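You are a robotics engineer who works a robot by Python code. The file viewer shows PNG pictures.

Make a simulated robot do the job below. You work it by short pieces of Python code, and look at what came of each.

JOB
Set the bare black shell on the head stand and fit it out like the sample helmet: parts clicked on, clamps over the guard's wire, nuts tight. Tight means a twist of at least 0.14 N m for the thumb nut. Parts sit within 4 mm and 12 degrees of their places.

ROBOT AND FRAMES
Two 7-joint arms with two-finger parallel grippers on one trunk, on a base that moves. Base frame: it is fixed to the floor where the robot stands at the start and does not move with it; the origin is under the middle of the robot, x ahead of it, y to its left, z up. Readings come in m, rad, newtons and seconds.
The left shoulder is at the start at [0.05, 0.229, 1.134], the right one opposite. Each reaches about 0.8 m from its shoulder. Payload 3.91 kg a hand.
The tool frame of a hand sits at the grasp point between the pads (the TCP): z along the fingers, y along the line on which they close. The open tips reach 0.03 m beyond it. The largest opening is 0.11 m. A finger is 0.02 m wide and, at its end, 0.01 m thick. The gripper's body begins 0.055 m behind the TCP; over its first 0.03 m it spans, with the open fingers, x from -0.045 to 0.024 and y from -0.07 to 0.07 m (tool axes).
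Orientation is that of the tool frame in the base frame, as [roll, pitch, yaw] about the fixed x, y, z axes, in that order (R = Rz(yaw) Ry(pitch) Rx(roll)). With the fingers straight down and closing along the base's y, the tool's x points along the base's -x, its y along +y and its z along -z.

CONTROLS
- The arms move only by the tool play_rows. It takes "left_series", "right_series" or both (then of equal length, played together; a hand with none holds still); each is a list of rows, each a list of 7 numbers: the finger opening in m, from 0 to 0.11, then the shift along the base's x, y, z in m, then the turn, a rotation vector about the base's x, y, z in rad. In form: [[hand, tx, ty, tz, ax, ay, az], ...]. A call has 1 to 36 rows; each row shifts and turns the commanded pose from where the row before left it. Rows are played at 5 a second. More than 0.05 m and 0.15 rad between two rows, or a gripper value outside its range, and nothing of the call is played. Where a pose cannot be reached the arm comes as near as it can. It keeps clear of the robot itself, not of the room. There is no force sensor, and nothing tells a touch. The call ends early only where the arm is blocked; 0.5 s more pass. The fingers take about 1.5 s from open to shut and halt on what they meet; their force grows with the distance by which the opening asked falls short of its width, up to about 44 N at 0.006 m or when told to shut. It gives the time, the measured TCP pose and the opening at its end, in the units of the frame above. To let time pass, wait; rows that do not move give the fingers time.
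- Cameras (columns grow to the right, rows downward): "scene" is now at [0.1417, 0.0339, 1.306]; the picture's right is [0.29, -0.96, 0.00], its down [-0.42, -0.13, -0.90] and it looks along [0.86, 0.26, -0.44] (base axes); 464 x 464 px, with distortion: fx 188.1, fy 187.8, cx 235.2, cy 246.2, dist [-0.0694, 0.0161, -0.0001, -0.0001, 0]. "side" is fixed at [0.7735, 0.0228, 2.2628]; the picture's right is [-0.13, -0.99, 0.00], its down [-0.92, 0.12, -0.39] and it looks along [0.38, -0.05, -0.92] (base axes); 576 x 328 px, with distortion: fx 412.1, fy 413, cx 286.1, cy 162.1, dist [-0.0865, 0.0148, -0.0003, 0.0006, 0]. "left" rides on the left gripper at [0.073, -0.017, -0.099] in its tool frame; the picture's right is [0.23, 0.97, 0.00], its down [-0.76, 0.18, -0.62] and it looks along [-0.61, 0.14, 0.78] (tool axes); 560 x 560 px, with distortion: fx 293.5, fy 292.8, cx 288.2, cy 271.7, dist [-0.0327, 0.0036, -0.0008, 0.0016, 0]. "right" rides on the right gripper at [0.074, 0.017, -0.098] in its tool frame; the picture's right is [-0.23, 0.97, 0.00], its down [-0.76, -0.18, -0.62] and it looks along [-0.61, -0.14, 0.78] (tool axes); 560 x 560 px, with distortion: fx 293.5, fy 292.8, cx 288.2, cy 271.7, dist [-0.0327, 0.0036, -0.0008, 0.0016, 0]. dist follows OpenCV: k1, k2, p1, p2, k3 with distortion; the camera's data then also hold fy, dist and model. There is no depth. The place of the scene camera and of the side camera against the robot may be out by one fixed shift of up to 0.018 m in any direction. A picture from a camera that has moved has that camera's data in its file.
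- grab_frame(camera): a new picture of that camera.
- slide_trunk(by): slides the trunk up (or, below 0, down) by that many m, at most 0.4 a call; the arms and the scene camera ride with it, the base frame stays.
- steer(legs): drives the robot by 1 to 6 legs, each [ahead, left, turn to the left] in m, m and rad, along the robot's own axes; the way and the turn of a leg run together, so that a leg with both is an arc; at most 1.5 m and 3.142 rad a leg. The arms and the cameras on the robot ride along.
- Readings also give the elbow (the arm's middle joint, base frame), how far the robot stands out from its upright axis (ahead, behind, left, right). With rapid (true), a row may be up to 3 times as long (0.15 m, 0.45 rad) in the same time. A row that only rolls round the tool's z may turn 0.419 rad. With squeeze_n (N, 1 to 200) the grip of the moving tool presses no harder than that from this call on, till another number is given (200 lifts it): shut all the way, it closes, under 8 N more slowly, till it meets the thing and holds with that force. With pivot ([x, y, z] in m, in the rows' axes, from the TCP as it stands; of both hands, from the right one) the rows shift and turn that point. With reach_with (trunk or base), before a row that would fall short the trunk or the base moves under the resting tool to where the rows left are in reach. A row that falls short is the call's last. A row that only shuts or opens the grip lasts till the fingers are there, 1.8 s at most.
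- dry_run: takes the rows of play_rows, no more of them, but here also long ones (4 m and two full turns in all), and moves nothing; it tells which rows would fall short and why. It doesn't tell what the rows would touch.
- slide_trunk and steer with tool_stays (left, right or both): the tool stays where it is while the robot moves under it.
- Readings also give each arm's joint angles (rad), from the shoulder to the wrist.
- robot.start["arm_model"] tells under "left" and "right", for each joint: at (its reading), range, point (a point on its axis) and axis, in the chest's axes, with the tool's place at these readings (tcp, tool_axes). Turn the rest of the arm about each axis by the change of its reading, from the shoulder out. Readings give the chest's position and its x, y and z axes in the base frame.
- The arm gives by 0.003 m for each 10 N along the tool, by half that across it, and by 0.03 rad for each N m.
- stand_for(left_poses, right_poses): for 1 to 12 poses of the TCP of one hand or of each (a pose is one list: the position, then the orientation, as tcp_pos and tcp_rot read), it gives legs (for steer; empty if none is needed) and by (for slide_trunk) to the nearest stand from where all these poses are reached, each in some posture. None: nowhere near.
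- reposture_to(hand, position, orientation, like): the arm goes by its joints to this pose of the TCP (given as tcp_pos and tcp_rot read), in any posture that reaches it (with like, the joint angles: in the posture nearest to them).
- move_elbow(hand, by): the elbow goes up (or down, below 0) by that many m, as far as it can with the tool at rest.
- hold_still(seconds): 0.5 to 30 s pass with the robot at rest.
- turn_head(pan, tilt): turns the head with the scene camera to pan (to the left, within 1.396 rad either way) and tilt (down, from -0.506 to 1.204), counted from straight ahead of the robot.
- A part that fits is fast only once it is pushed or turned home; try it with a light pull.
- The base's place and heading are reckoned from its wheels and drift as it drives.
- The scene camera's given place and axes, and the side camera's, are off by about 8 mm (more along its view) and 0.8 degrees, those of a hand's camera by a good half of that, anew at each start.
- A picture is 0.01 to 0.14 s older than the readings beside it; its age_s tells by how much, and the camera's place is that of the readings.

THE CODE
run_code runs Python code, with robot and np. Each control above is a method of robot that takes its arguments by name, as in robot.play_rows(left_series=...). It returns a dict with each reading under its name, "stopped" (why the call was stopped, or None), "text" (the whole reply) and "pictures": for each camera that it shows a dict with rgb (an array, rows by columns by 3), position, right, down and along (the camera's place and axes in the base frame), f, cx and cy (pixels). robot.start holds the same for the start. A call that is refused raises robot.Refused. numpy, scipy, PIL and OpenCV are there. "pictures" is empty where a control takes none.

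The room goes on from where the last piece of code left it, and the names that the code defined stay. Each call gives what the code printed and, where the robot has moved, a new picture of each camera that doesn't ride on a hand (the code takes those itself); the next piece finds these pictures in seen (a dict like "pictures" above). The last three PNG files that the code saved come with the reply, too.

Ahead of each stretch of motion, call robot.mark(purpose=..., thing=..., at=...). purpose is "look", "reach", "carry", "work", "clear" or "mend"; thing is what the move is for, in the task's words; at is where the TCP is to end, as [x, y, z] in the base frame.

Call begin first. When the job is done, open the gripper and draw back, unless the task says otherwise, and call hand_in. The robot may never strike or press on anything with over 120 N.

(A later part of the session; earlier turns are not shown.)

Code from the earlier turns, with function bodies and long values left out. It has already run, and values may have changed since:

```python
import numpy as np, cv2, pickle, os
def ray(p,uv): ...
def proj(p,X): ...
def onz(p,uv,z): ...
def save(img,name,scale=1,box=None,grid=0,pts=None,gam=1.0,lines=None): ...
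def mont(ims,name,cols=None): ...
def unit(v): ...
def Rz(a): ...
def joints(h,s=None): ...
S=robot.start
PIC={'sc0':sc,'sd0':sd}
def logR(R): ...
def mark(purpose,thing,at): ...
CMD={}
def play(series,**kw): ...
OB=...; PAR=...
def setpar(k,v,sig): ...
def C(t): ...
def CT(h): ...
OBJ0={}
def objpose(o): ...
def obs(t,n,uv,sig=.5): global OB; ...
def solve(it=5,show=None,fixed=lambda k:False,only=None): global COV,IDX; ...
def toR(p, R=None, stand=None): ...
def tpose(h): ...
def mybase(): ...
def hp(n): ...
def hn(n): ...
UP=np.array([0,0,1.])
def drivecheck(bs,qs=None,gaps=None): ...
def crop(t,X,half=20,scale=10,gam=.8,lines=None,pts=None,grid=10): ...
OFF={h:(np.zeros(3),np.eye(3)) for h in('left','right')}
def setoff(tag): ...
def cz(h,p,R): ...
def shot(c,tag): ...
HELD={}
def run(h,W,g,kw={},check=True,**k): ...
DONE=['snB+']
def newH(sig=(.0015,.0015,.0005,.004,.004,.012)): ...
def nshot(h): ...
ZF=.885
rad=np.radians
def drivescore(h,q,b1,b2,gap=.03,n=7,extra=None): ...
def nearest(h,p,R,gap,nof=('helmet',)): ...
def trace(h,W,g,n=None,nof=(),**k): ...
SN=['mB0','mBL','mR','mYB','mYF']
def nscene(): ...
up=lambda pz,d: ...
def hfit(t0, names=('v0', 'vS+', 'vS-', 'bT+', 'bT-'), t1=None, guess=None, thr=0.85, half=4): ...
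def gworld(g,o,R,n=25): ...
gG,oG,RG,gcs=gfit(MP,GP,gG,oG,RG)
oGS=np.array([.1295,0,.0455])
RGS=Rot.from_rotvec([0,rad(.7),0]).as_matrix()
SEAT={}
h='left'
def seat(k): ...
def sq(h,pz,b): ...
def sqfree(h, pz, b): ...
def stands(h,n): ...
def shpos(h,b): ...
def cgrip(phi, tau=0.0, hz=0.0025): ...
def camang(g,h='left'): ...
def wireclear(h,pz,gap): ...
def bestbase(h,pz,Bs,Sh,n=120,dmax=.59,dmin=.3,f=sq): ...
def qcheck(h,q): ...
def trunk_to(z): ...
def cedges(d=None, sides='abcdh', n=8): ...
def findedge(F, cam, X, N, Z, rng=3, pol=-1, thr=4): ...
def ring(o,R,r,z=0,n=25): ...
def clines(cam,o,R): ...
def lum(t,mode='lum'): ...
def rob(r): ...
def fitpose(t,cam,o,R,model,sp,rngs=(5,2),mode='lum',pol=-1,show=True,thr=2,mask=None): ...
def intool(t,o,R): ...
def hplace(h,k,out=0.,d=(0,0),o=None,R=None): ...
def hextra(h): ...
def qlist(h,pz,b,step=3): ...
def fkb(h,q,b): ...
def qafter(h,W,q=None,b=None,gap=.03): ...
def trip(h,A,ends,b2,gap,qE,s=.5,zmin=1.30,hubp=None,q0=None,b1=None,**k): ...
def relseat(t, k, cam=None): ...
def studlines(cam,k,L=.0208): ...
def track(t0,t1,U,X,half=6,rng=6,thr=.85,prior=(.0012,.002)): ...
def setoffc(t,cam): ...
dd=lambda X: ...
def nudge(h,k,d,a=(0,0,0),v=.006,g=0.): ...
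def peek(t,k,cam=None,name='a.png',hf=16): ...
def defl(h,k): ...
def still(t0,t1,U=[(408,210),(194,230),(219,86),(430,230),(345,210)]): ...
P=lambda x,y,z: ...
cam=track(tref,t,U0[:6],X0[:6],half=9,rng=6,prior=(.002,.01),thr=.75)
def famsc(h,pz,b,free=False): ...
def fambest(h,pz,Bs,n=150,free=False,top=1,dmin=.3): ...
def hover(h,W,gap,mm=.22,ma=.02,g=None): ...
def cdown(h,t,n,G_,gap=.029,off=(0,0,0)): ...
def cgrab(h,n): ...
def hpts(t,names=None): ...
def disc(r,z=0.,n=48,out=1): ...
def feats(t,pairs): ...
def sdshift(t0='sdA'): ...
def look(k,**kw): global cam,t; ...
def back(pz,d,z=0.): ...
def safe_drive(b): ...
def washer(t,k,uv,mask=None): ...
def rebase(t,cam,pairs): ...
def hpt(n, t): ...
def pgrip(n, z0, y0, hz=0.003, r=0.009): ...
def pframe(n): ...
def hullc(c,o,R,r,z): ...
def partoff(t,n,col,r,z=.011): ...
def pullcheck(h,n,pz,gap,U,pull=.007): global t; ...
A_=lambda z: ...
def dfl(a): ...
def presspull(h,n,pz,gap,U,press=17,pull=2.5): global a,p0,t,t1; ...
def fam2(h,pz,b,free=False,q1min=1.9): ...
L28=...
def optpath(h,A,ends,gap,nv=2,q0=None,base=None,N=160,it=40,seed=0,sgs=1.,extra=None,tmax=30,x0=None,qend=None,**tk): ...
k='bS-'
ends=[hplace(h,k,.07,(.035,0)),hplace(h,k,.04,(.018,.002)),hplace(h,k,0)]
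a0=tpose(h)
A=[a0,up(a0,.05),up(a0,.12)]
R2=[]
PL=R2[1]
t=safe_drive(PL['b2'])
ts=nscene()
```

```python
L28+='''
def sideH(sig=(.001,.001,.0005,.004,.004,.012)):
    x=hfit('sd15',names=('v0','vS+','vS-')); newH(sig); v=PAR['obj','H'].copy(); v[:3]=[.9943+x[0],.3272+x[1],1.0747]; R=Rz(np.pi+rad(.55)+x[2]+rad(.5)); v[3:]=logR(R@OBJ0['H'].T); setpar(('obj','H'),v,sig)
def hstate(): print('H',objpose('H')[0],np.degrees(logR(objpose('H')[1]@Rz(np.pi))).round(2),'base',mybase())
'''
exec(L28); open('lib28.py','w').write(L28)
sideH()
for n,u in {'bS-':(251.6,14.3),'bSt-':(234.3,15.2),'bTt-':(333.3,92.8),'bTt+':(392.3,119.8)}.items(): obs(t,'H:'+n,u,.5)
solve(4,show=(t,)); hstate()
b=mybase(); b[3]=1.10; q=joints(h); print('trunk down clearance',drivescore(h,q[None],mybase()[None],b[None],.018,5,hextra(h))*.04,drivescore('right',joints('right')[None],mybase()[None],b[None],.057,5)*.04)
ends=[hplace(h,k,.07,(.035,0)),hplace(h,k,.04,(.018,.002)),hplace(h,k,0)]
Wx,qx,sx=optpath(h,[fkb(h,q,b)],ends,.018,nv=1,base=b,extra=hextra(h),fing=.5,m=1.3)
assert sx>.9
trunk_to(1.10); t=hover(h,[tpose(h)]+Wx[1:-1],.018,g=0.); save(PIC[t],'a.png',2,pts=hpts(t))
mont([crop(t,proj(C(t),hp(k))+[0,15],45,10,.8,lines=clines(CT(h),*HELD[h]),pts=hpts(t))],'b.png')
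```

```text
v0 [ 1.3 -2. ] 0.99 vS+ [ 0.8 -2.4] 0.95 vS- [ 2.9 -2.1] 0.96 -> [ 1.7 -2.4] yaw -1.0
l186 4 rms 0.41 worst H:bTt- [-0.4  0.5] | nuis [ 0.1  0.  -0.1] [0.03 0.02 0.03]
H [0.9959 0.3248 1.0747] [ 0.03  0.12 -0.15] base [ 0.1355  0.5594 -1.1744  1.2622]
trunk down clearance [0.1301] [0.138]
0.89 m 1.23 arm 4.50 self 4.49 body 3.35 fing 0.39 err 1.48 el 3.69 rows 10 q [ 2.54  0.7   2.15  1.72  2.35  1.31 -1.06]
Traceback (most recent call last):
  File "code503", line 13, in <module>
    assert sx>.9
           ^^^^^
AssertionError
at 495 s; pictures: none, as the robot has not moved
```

```python
trunk_to(1.10); t=hover(h,[tpose(h)]+Wx[1:-1],.018,g=0.); save(PIC[t],'a.png',2,pts=hpts(t))
mont([crop(t,proj(C(t),hp(k))+[0,15],45,10,.8,lines=clines(CT(h),*HELD[h]),pts=hpts(t))],'b.png')
```

```text
1 m 0.36 arm 0.138 self 4.52 err 1.5 [ 2.6   0.16  1.82  2.1   1.94  1.33 -0.84] {}
2 m 0.34 arm 0.113 self 5.31 err 1.5 [ 2.62  0.67  1.96  1.96  2.29  1.52 -1.11] {}
3 m 0.36 arm 0.114 self 7.10 err 1.5 [ 2.59  0.68  2.04  1.86  2.32  1.43 -1.08] {}
left at [0.8818 0.4956 1.0404] meas-cmd mm [0.1 0.1 0.2] deg [-0.09  0.08  0.05] gap 0.0169 q [ 2.59  0.68  2.04  1.87  2.32  1.44 -1.08] elb [0.6  0.57 1.29] cz 1.1012
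q diff [-0.01 -0.01 -0.01  0.01  0.    0.01  0.01] margin 0.38
l187
at 501 s; pictures: scene, side, a.png, b.png
```

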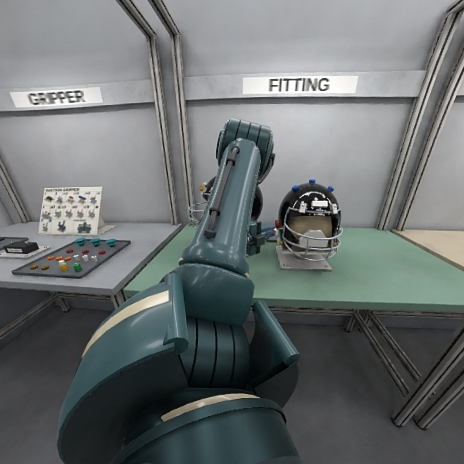

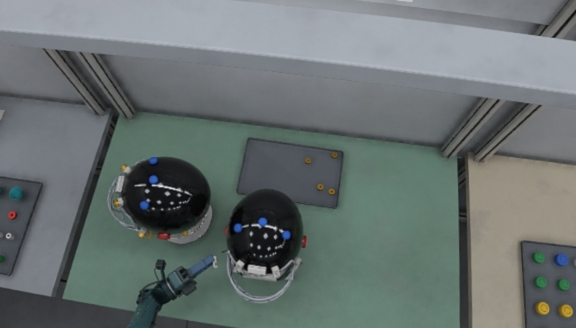

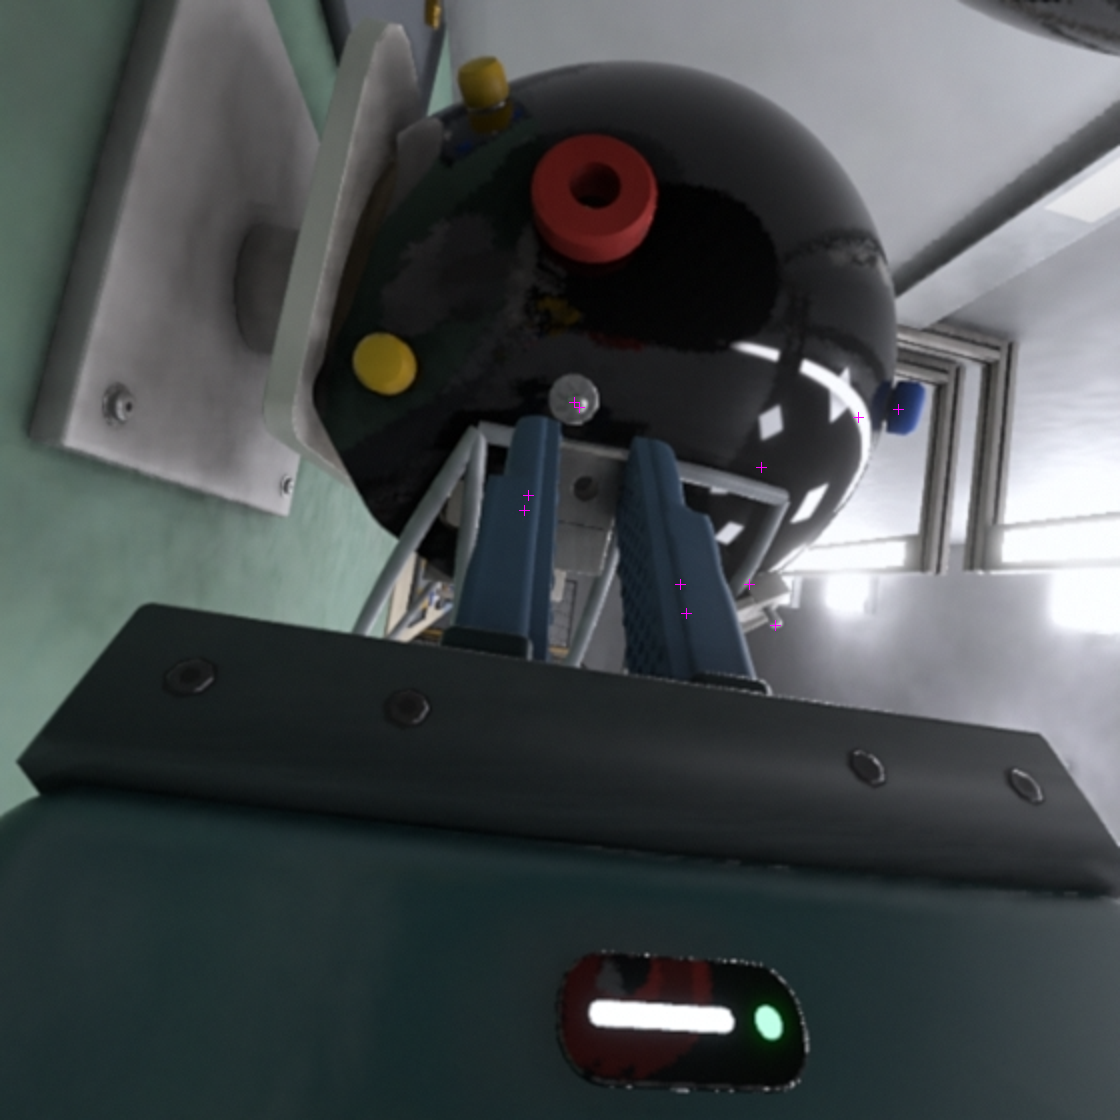

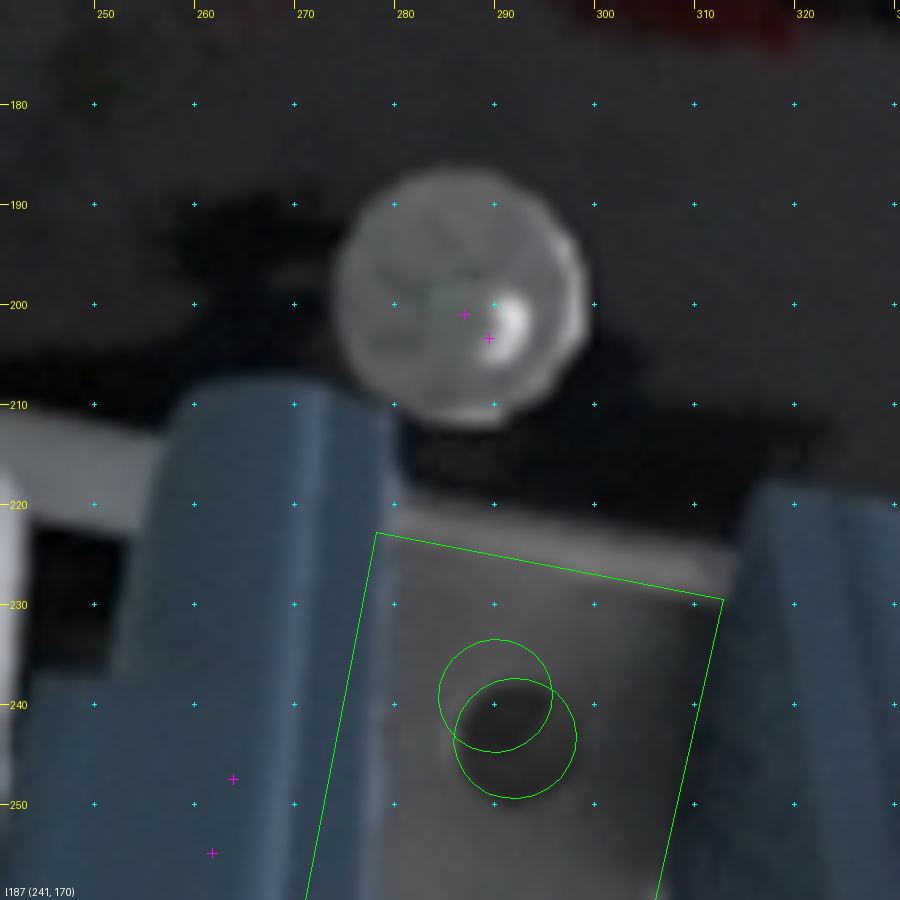

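```python
washer(t,k,(286.7,199.3)); obs(t,'H:bSt-',(289.2,201.8),.7); obs(t,'H:bTt-',(388.2,311.5),1.2)
solve(4,show=('l186',t)); hstate(); tH,RH=objpose('H'); Gw=gworld(gG,tH+RH@oGS,RH@RGS)
tref=t; U0,X0=feats(t,[((240,215),Gw['side-'][-1]),((391,248),Gw['side-'][0]),((192,182),hp('snFt-')),((297,93),hp('ear-')+hn('ear-')*.011),((452,204),hp('vSt-')),((242,40),hp('snBt-'))])
relseat(t,k); setoff(t); shot('side','sdA')
run(h,[tpose(h),cz(h,*hplace(h,k,.032,(.003,0))),cz(h,*hplace(h,k,.025))],0.,v=.012,blend=.004)
d=look(k,half=12); save(PIC[t],'b.png',2)
```

```text
l187 n 48/48 res 0.19 d mm [ 0.1  -0.12  0.  ] deg [ 0. -0.  0.] sd [0.04 0.04 0.01 0.01 0.01 0.01]
washer [286.5  199.42]
l186 4 rms 0.41 worst H:bTt- [-0.4  0.4] | nuis [-0.  -0.2 -0.3] [0.06 0.01 0.02]
l187 3 rms 0.44 worst H:bTt- [-0.7  0. ] | nuis [0.2 0.3 0.2] [-0.02  0.    0.01]
H [0.9959 0.3248 1.0746] [-0.01  0.13 -0.18] base [ 0.1349  0.559  -1.1745  1.1012]
l187 part in seat mm [18.4   2.63 40.43] deg [-0.   0.1  0.1]
offset cmd-true mm [ 0.1 -0.6 -0.4] deg [ 0.05 -0.1  -0.08]
left at [0.904  0.4875 1.0364] meas-cmd mm [-0.4  0.3 -1.2] deg [-0.01  0.24  0.1 ] gap 0.0169 q [ 2.56  0.71  2.08  1.77  2.33  1.39 -1.05] elb [0.61 0.57 1.28] cz 1.1012
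l188 part in seat mm [ 0.17 -0.88 24.32] deg [-0.1  0.   0.1]
[-1.6 -1.3] 0.82 [-2.2 -2.2] 0.68 [ 0.6 -0.8] 0.88 [-0.5  0. ] 0.96 [-1.4 -1.6] 0.82 [-0.4 -0.5] 0.98 
cam corr [ 0.   1.8 -0.1] [-0.06 -0.1  -0.31] res 0.28
l188 part in seat mm [ 0.39 -0.71 26.12] deg [ 0.  -0.3  0.1]
at 502 s; pictures: scene, side, a.png, b.png
```

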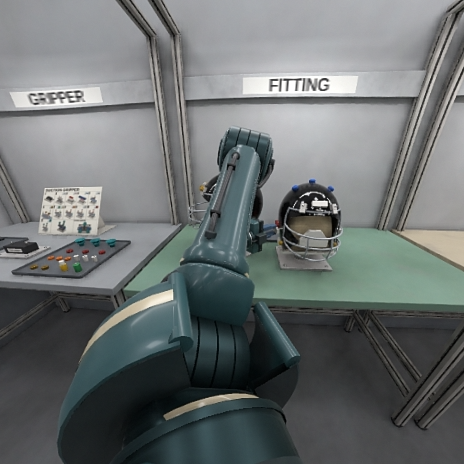

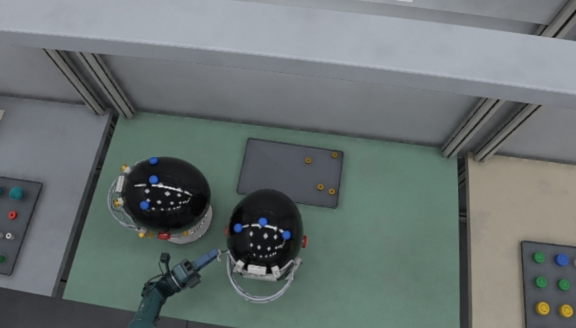

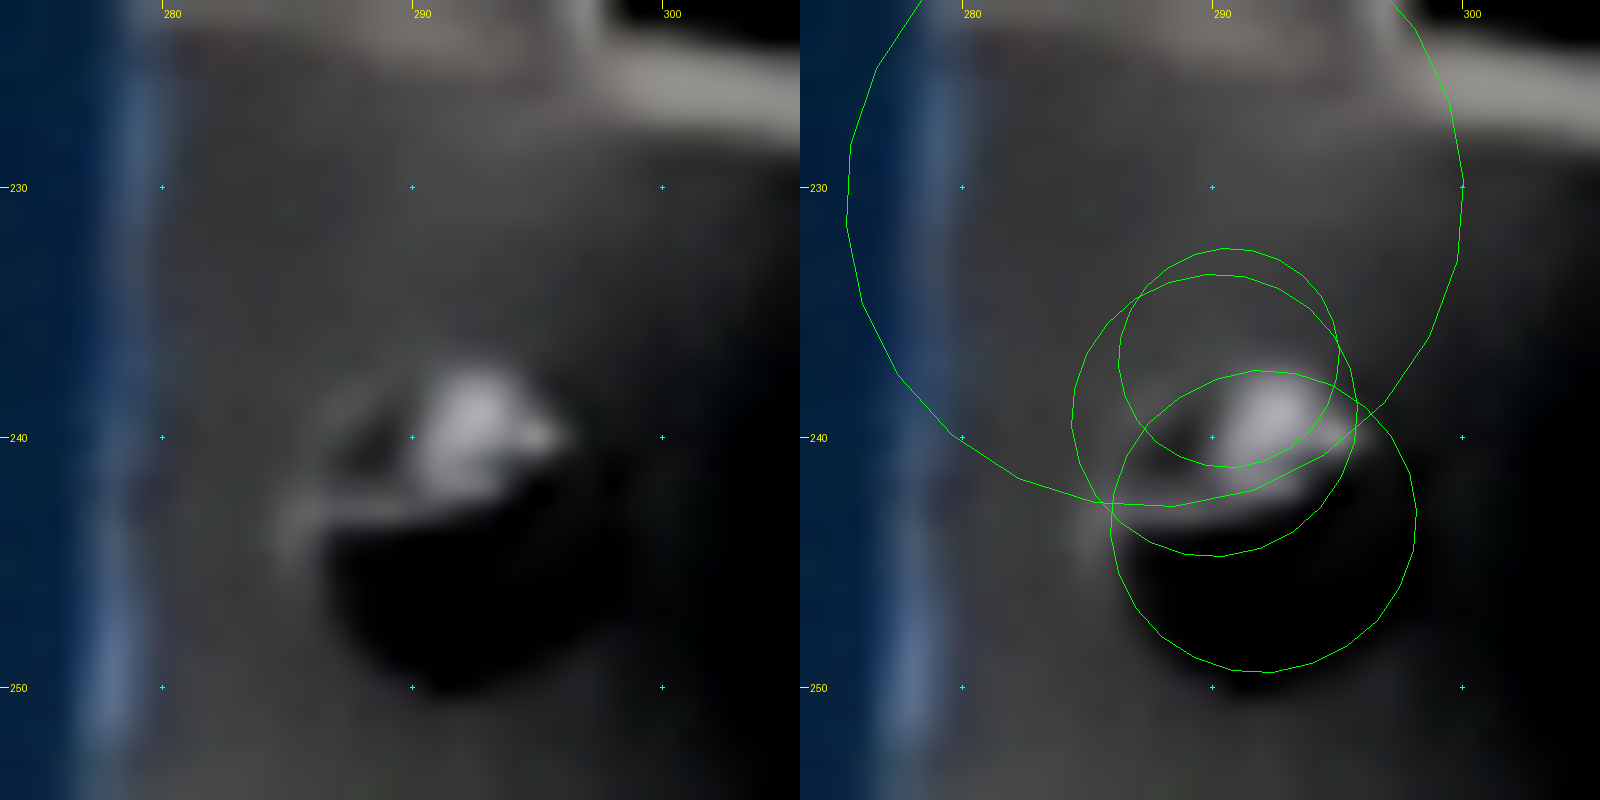

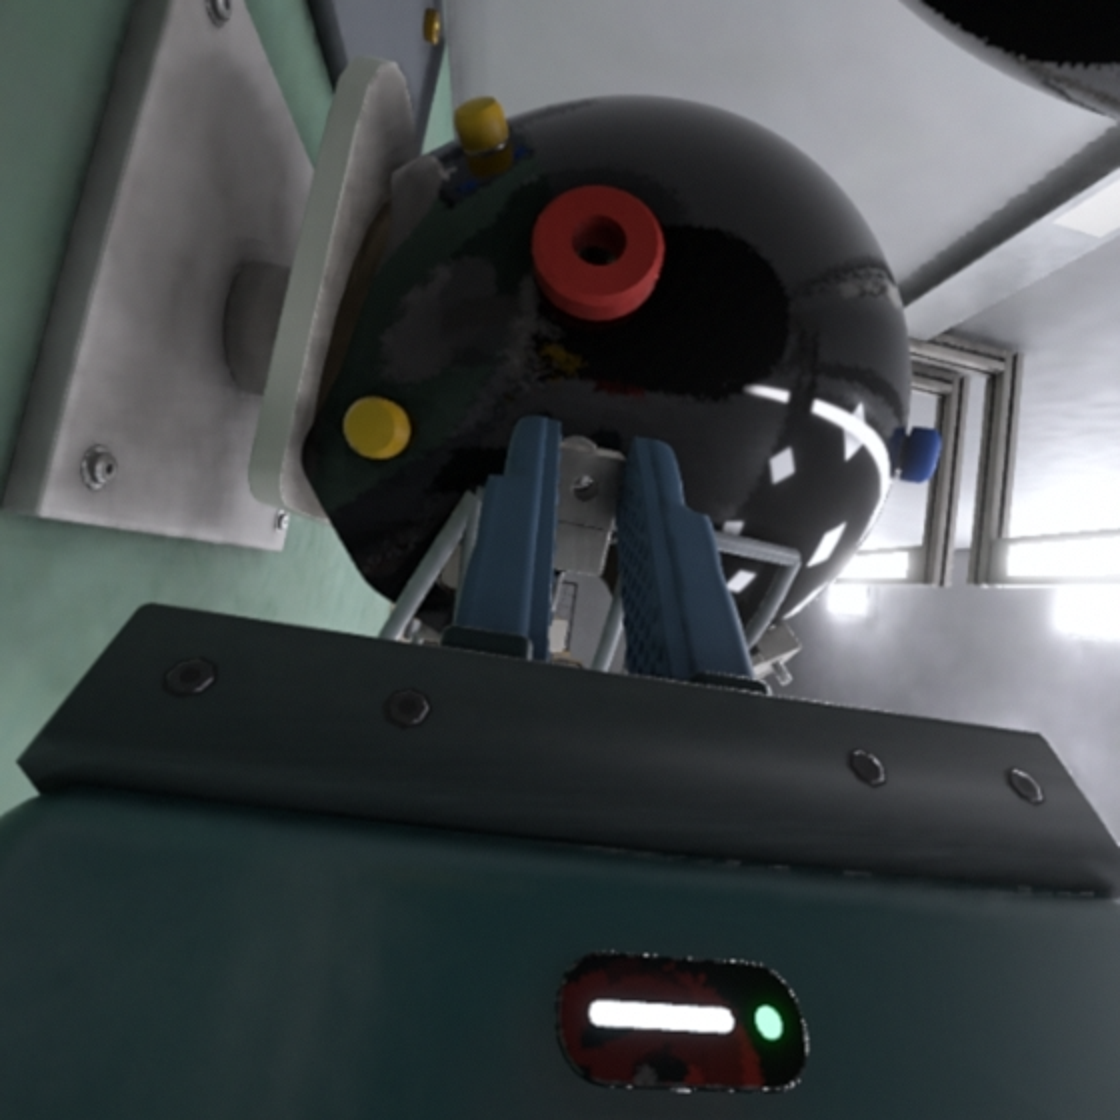

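```python
mark('work','clamp',toR(hplace(h,k,0)[0]))
o,G=seat(k); p0=tpose(h)
tref=t; U0,X0=rebase(t,cam,[((397,276),X0[1]),((188,214),X0[2]),((299,120),X0[3]),((459,227),X0[4]),((240,60),X0[5])])
run(h,[p0,P(0,.7,-1),P(0,.7,-11)],0.,v=.003,blend=.0003)
d=look(k,half=12); sdshift()
```

```text
left at [0.9068 0.4767 1.0372] meas-cmd mm [-1.2 -0.2 -1.2] deg [-0.05  0.29  0.27] gap 0.0169 q [ 2.54  0.7   2.11  1.75  2.35  1.36 -1.05] elb [0.61 0.57 1.28] cz 1.1012
l189 part in seat mm [ 0.7  -0.96 13.5 ] deg [-0.1  0.2  0.1]
[-2.3 -1.2] 0.98 [0.4 0. ] 0.95 [-0.5  0.7] 0.97 [-1.6 -0.4] 0.93 [-0.7 -0.7] 0.99 
cam corr [ 1.3  1.8 -0.3] [-0.17 -0.03 -0.58] res 0.25
l189 part in seat mm [ 0.39 -0.76 15.06] deg [ 0.1 -0.3  0.2]
shell in side view mm [[-0.0, -0.2], [-0.0, -0.0], [-0.1, -0.2]]
at 503 s; pictures: scene, side, a.png
```

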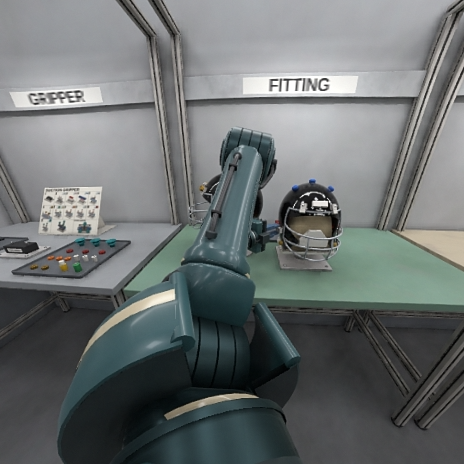

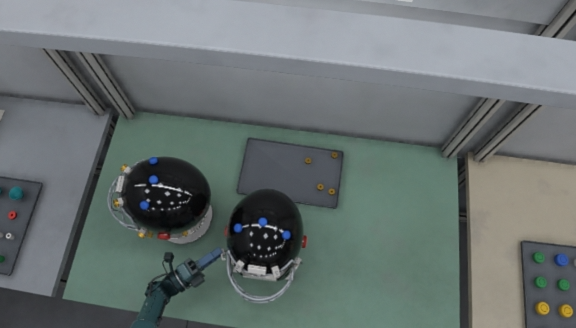

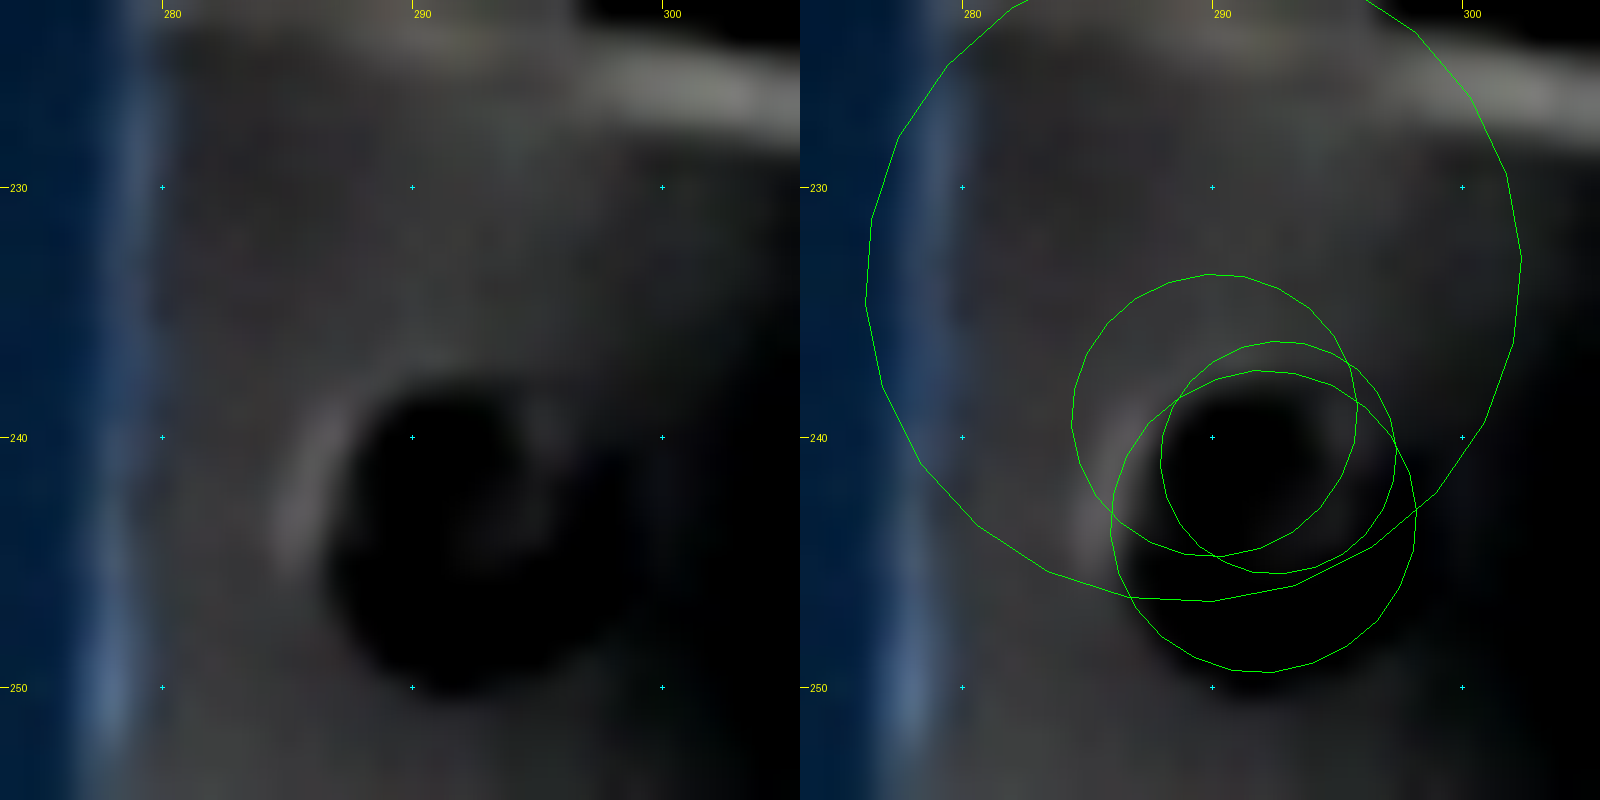

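```python
run(h,[tpose(h),P(0,1.2,-29)],0.,v=.005)
defl(h,k); d=look(k,rng=8,half=12,prior=(.004,.02)); sdshift(); save(PIC[t],'b.png',4,box=(170,130,450,340),gam=.7)
```

```text
left at [0.9123 0.4619 1.0372] meas-cmd mm [-1.9  2.  -1.8] deg [0.02 0.12 0.44] gap 0.0169 q [ 2.52  0.7   2.15  1.73  2.38  1.32 -1.06] elb [0.61 0.56 1.28] cz 1.0997
measured - commanded in seat frame mm [ 1.1 -1.8  2.5]
l190 part in seat mm [ 0.43 -1.16 -1.22] deg [0.  0.3 0. ]
[-5.6 -1.9] 0.91 [-1.2  2.3] 0.58 [-1.2  2.8] 0.90 [-0.5  4. ] 0.67 [-0.1 -0.1] 0.95 
cam corr [ 2.6  4.9 -1.2] [-0.58  0.07 -1.32] res 0.03
l190 part in seat mm [-0.32 -0.83  3.22] deg [ 0.5 -1.   0.3]
shell in side view mm [[0.7, -0.9], [0.6, -0.8], [-0.2, -0.5]]
at 505 s; pictures: scene, side, a.png, b.png
```

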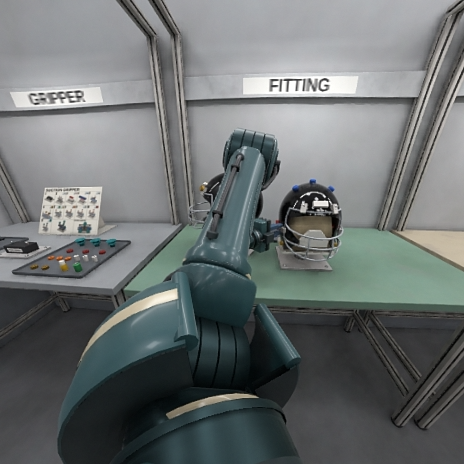

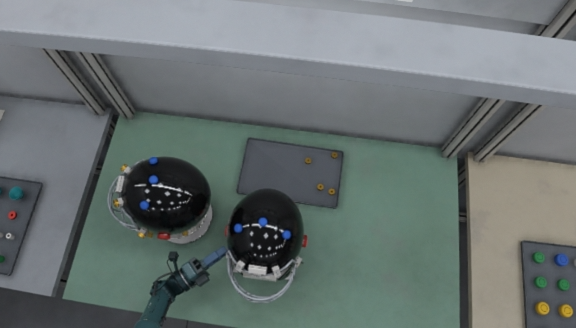

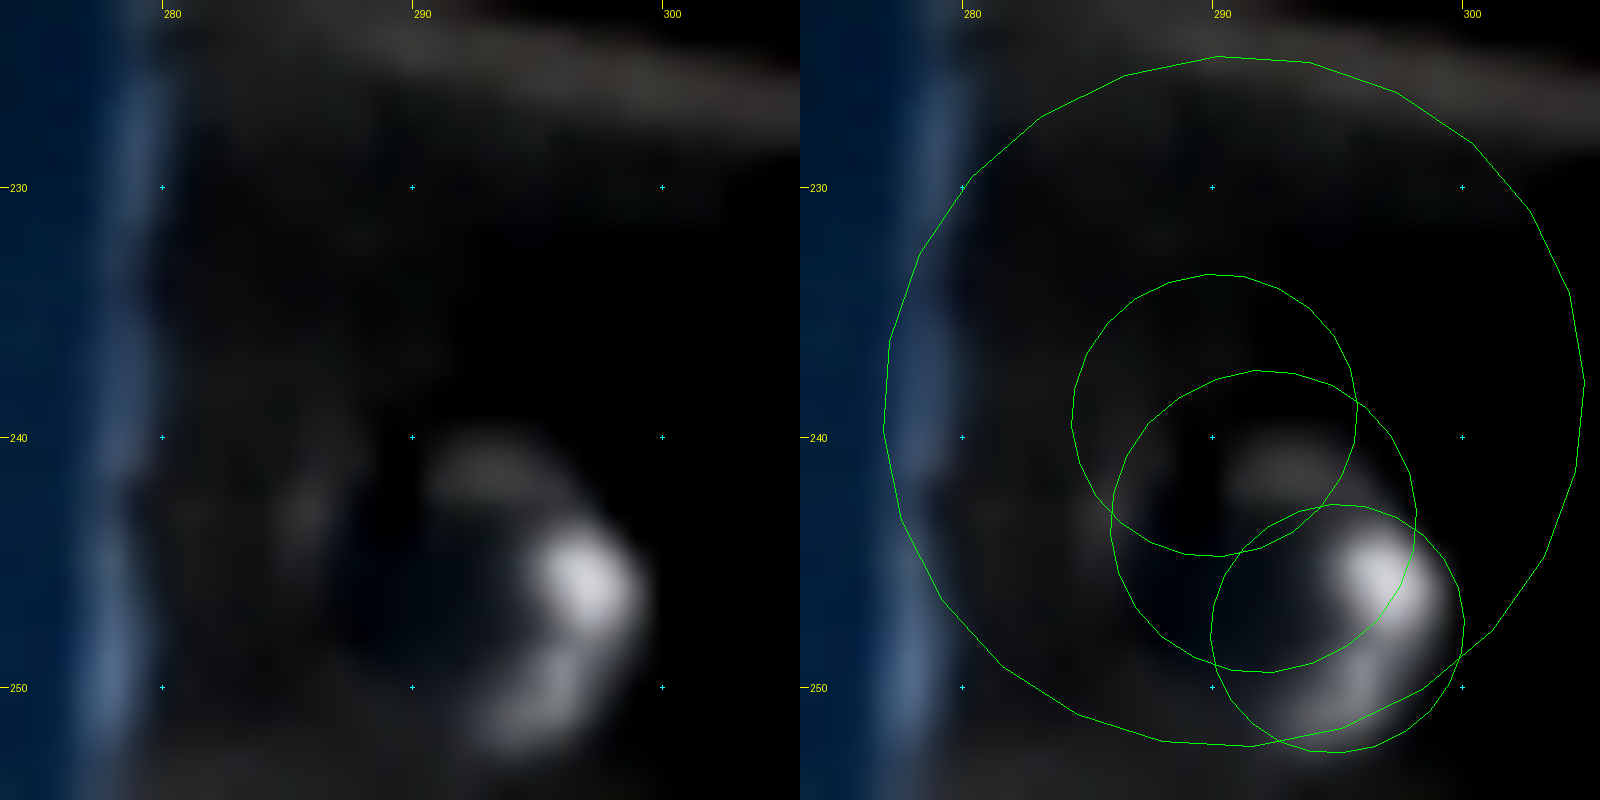

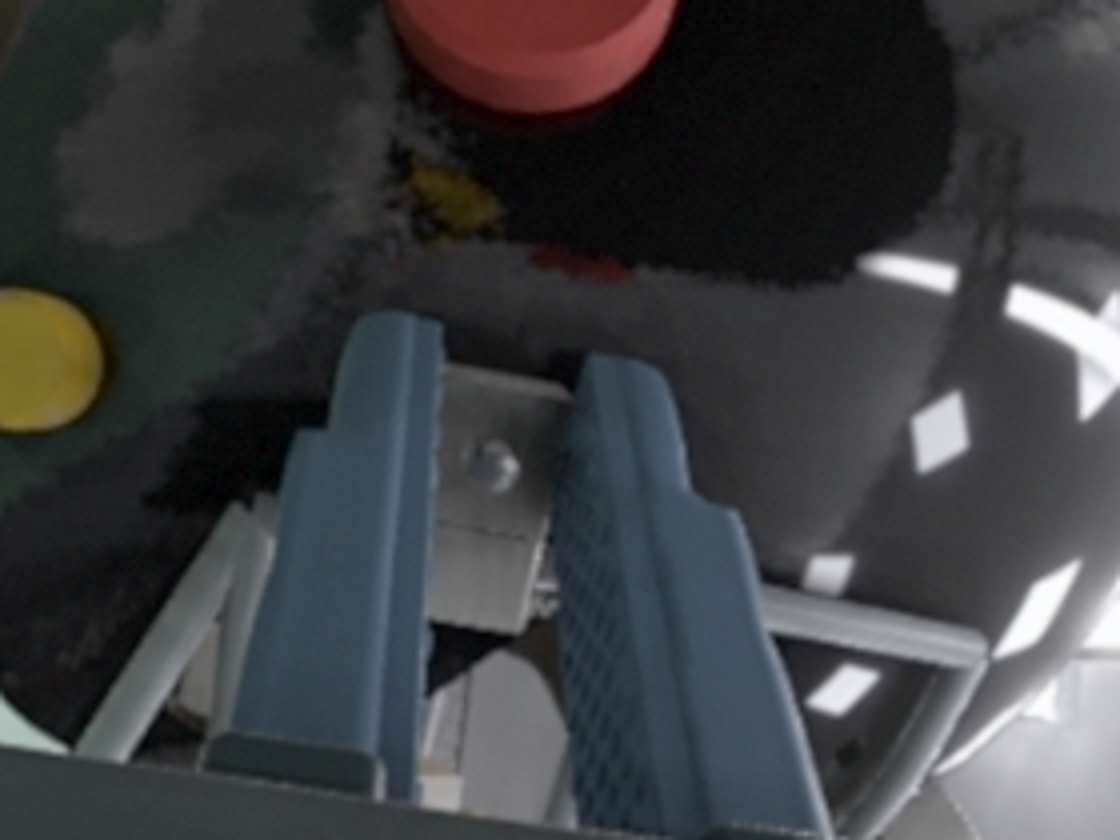

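```python
mark('clear','clamp',toR(P(0,0,15)[0]))
d=toR(P(0,1.2,-27.5)[0])-CMD[h][0]
play({h:[[0.,*d,0,0,0],[.032,0,0,0,0,0,0]]})
run(h,[tpose(h),P(0,1.2,-8),P(12,0,12)],.032,v=.012)
t=nshot(h); print(t); save(PIC[t],'a.png',4,box=(170,130,450,340),gam=.7); DONE.append('cS-'); sdshift()
o_,R_,U=fitpose(t,C(t),*seat(k),cedges(sides='abcd'),[.003,.003,.003,.03,.03,.2],rngs=(8,5,2)); mont([crop(t,o_+R_@[.006,0,.011],40,10,.7,lines=clines(C(t),o_,R_),grid=0)],'b.png')
```

```text
left at [0.8888 0.4939 1.0361] meas-cmd mm [-0.2 -0.5 -1.4] deg [-0.06  0.04 -0.19] gap 0.0319 q [ 2.58  0.7   2.05  1.83  2.32  1.43 -1.08] elb [0.61 0.58 1.28] cz 1.0991
l191
shell in side view mm [[0.2, 0.3], [0.1, 0.4], [-0.3, 0.4]]
l191 n 48/48 res 0.12 d mm [ 0.38 -0.34  4.03] deg [1.3 1.1 0.4] sd [0.25 0.3  0.62 1.38 1.17 0.22]
at 507 s; pictures: scene, side, a.png, b.png
```

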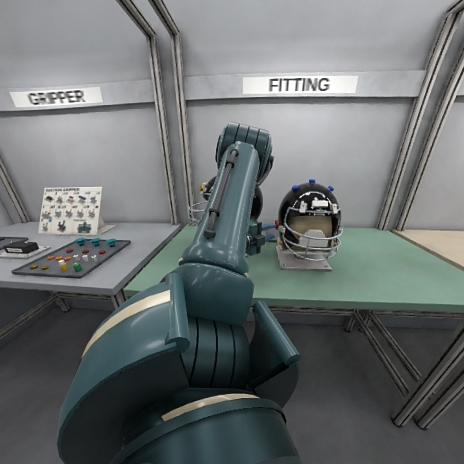

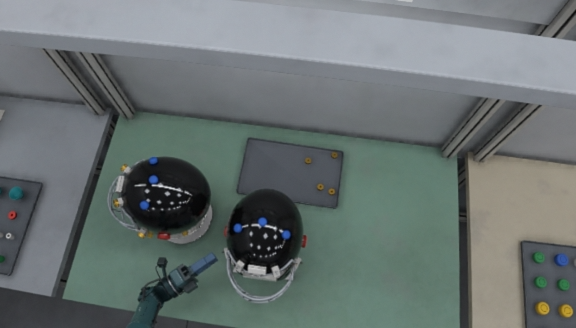

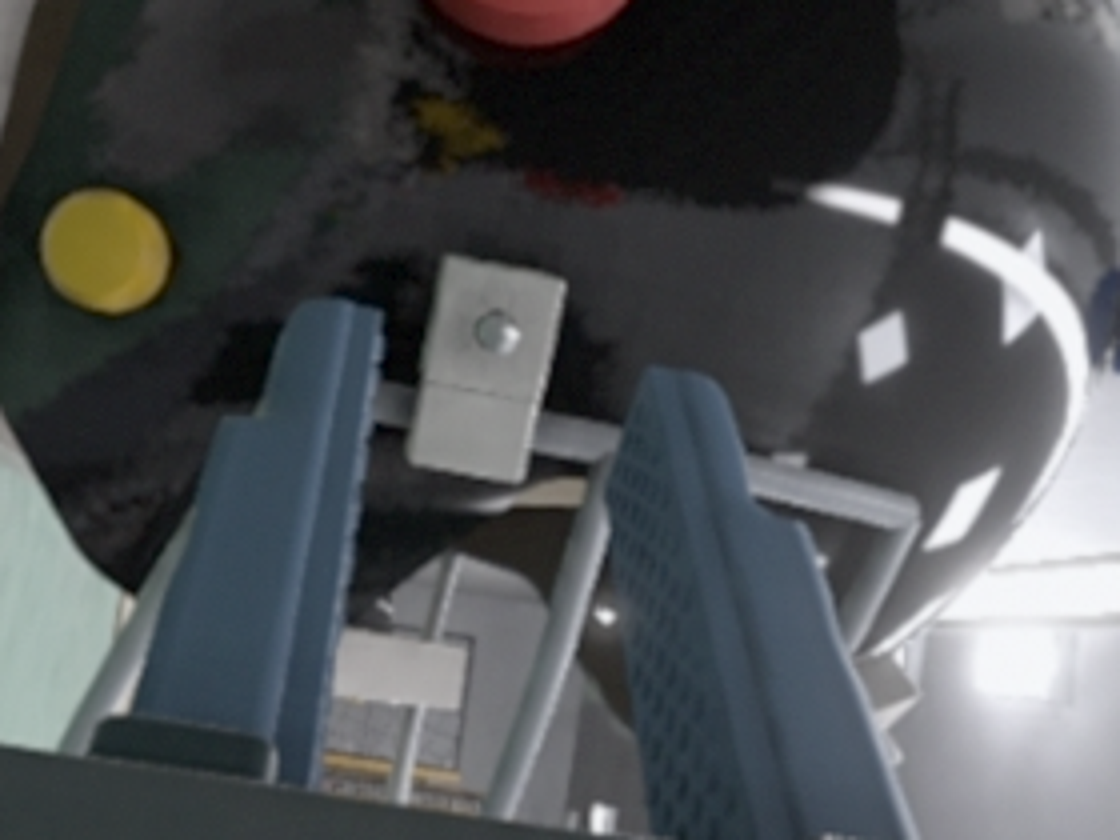

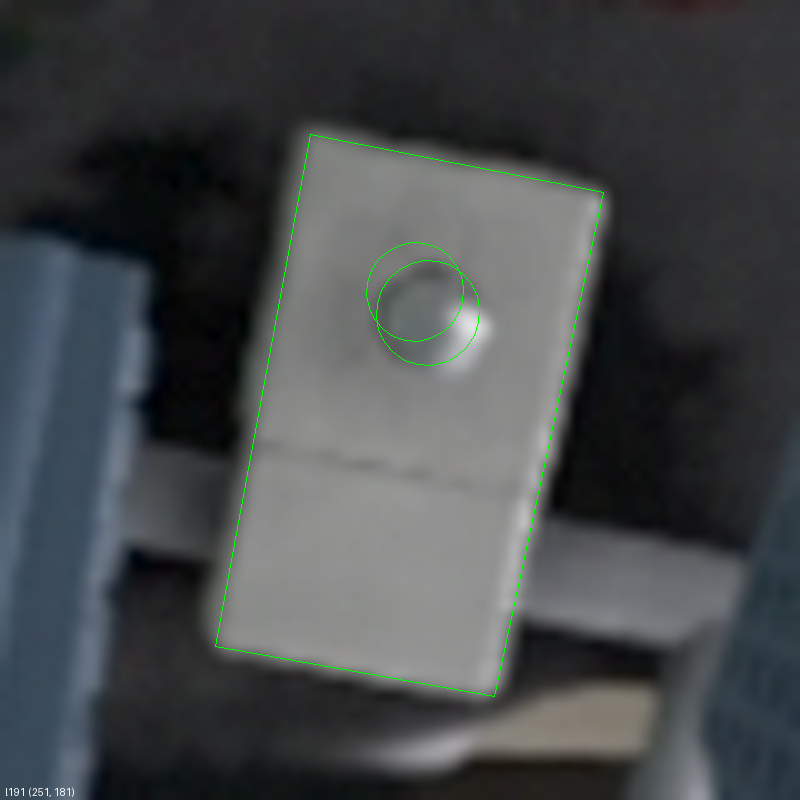

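```python
def nlines(c,o,R,r=.0112,hh=.008,rh=.0033): return [proj(c,ring(o,R,r,0)),proj(c,ring(o,R,r,hh)),proj(c,ring(o,R,rh,hh))]
ims=[]
for n,tt in[('N2','l120'),('N2','l144'),('N3','l41'),('N2','r54'),('N4','l165'),('N3','l158'),('N4','l148'),('N4','l50')]:
    c=C(tt); o=np.r_[PAR['p',n][:2],ZF]; d=np.linalg.norm(c['position']-o); hf=int(.02*293/d)
    ims.append(crop(tt,o+UP*.004,hf,400/(2*hf),.7,lines=nlines(c,o,np.eye(3)),grid=0))
mont(ims,'a.png',4)
for n,tt in[('N2','l120'),('N3','l41'),('N2','r54'),('N4','l50'),('N3','l50')]:
    c=C(tt); o=np.r_[PAR['p',n][:2],ZF]; F=lum(tt,'yel2'); o_,R_,U=fitpose(tt,c,o,np.eye(3),disc(.0033,.008,24,-1),[.002,.002,1e-5,1e-4,1e-4,1e-4],mode='yel2',show=False); s_=''
    for r0,out in((.0033,-1),(.0112,1)):
        P_,N_=disc(r0,.008,48,out); U,nn,ok=findedge(F,c,o_+P_,N_,UP,2,-1,2); X=np.array([onz(c,u,ZF+.008)-o_ for u in U[ok]]); rr=np.hypot(X[:,0],X[:,1])*1e3; s_+=' r %.2f (%.2f..%.2f)'%(np.median(rr),*np.percentile(rr,[20,80]))
    print(tt,n,s_,((o_-o)*1e3).round(1))
```

```text
l120 N2  r 3.67 (3.62..3.71) r 10.57 (10.51..10.63) [-0.1 -0.   0. ]
l41 N3  r 3.69 (3.63..3.76) r 10.54 (10.49..10.65) [-0.2  0.9  0. ]
r54 N2  r 3.70 (3.62..3.78) r 10.61 (10.53..10.71) [-0.   0.4  0. ]
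l50 N4  r 3.59 (3.55..3.63) r 10.56 (10.50..10.65) [-0.9  0.7  0. ]
l50 N3  r 3.69 (3.61..3.72) r 10.55 (10.48..10.60) [-0.9  0.6  0. ]
at 507 s; pictures: a.png
```

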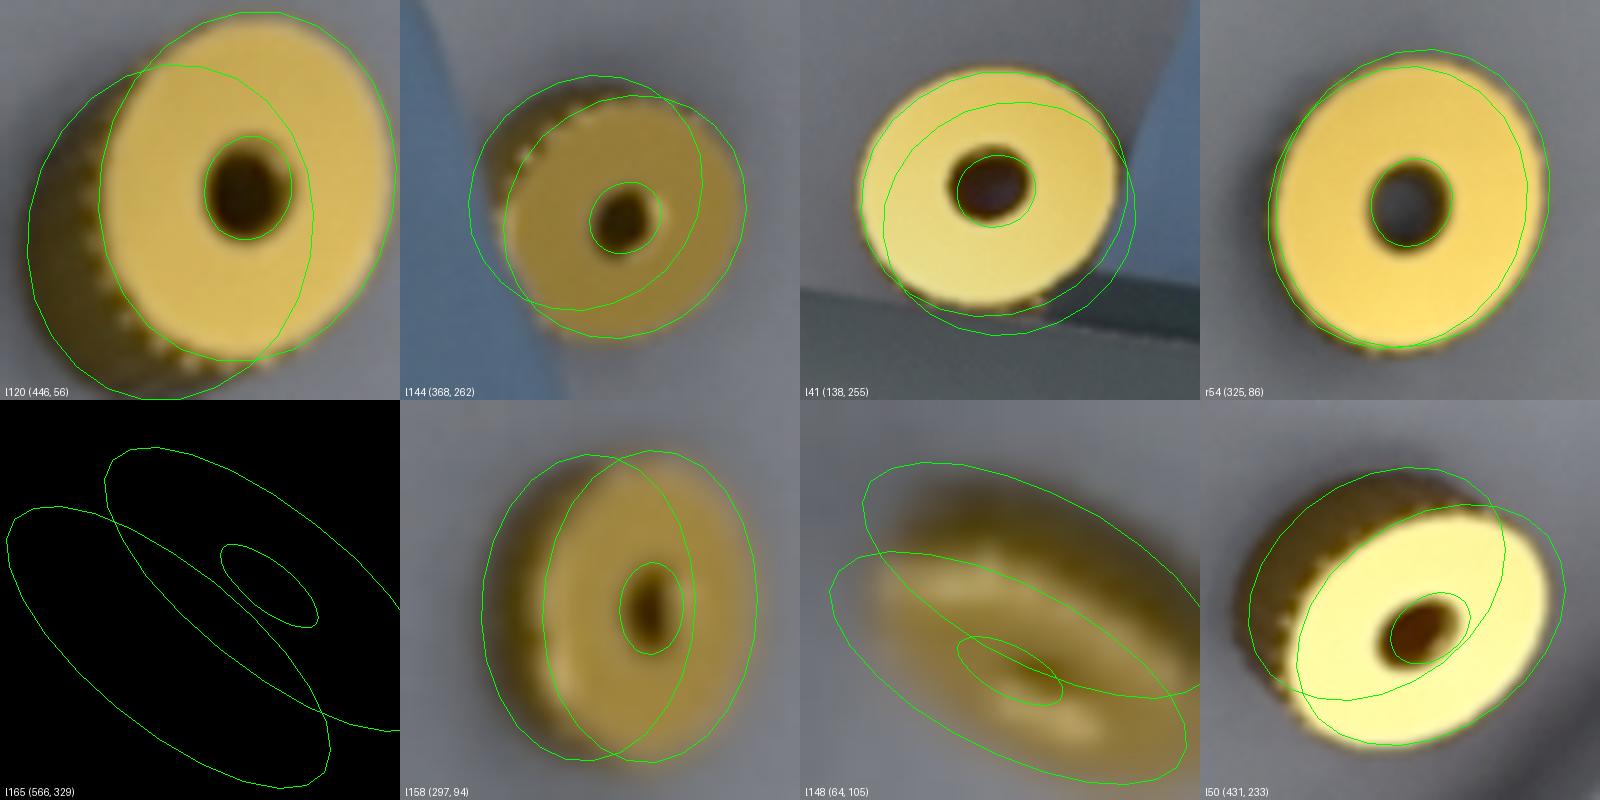

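```python
def hray(t,uv):
    ob=[o[1].split(':')[0] for o in OB if o[0]==t and ':' in o[1] and o[1][0]=='H']; tt,R=objpose(ob[0]); p,d=ray(C(t),np.array(uv,float)); return R.T@(p-tt),R.T@unit(d)
def htri(L):
    A=np.zeros((3,3));b=np.zeros(3); rs=[]
    for t_,uv,m in L:
        p,d=hray(t_,uv); p=p*[1,m,1]; d=d*[1,m,1]; M=np.eye(3)-np.outer(d,d); A+=M; b+=M@p; rs.append((M,p))
    X=np.linalg.solve(A,b); return X,[round(1e3*np.linalg.norm(M@(X-p)),1) for M,p in rs]
a_,e_=SEAT['bT']; o_=PAR['m','bT']
for nm,L in[('top face upper',[('l124',(339.5,179.5),-1),('l124',(390.5,182),1),('l123',(442.5,238.5),-1),('l123',(509.5,240.5),1)]),('top face lower',[('l124',(339.5,211),-1),('l124',(390,209.5),1),('l123',(436.5,260),-1),('l123',(503,262.5),1)])]:
    X,r=htri(L); d=X-o_; print(nm,(X*1e3).round(1),r,'height %.1f radial %.1f'%(d@a_*1e3,np.linalg.norm(d-a_*(d@a_))*1e3)); globals()['BP_'+nm.split()[-1]]=X
for s in np.linspace(0,1,5):
    X=BP_upper+(BP_lower-BP_upper)*s; d=X-o_; print('height %.1f radial %.1f'%(d@a_*1e3,np.linalg.norm(d-a_*(d@a_))*1e3))
mont([crop('l123',np.array([473.,248]),45,9,.9)],'a.png')
```

```text
top face upper [114.7  23.6  81. ] [np.float64(0.8), np.float64(1.2), np.float64(1.5), np.float64(0.4)] height 8.7 radial 32.6
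top face lower [126.7  24.4  64.8] [np.float64(0.3), np.float64(0.2), np.float64(0.6), np.float64(0.6)] height 10.8 radial 29.6
height 8.7 radial 32.6
height 9.2 radial 30.7
height 9.7 radial 29.5
height 10.2 radial 29.1
height 10.8 radial 29.6
at 507 s; pictures: a.png
```

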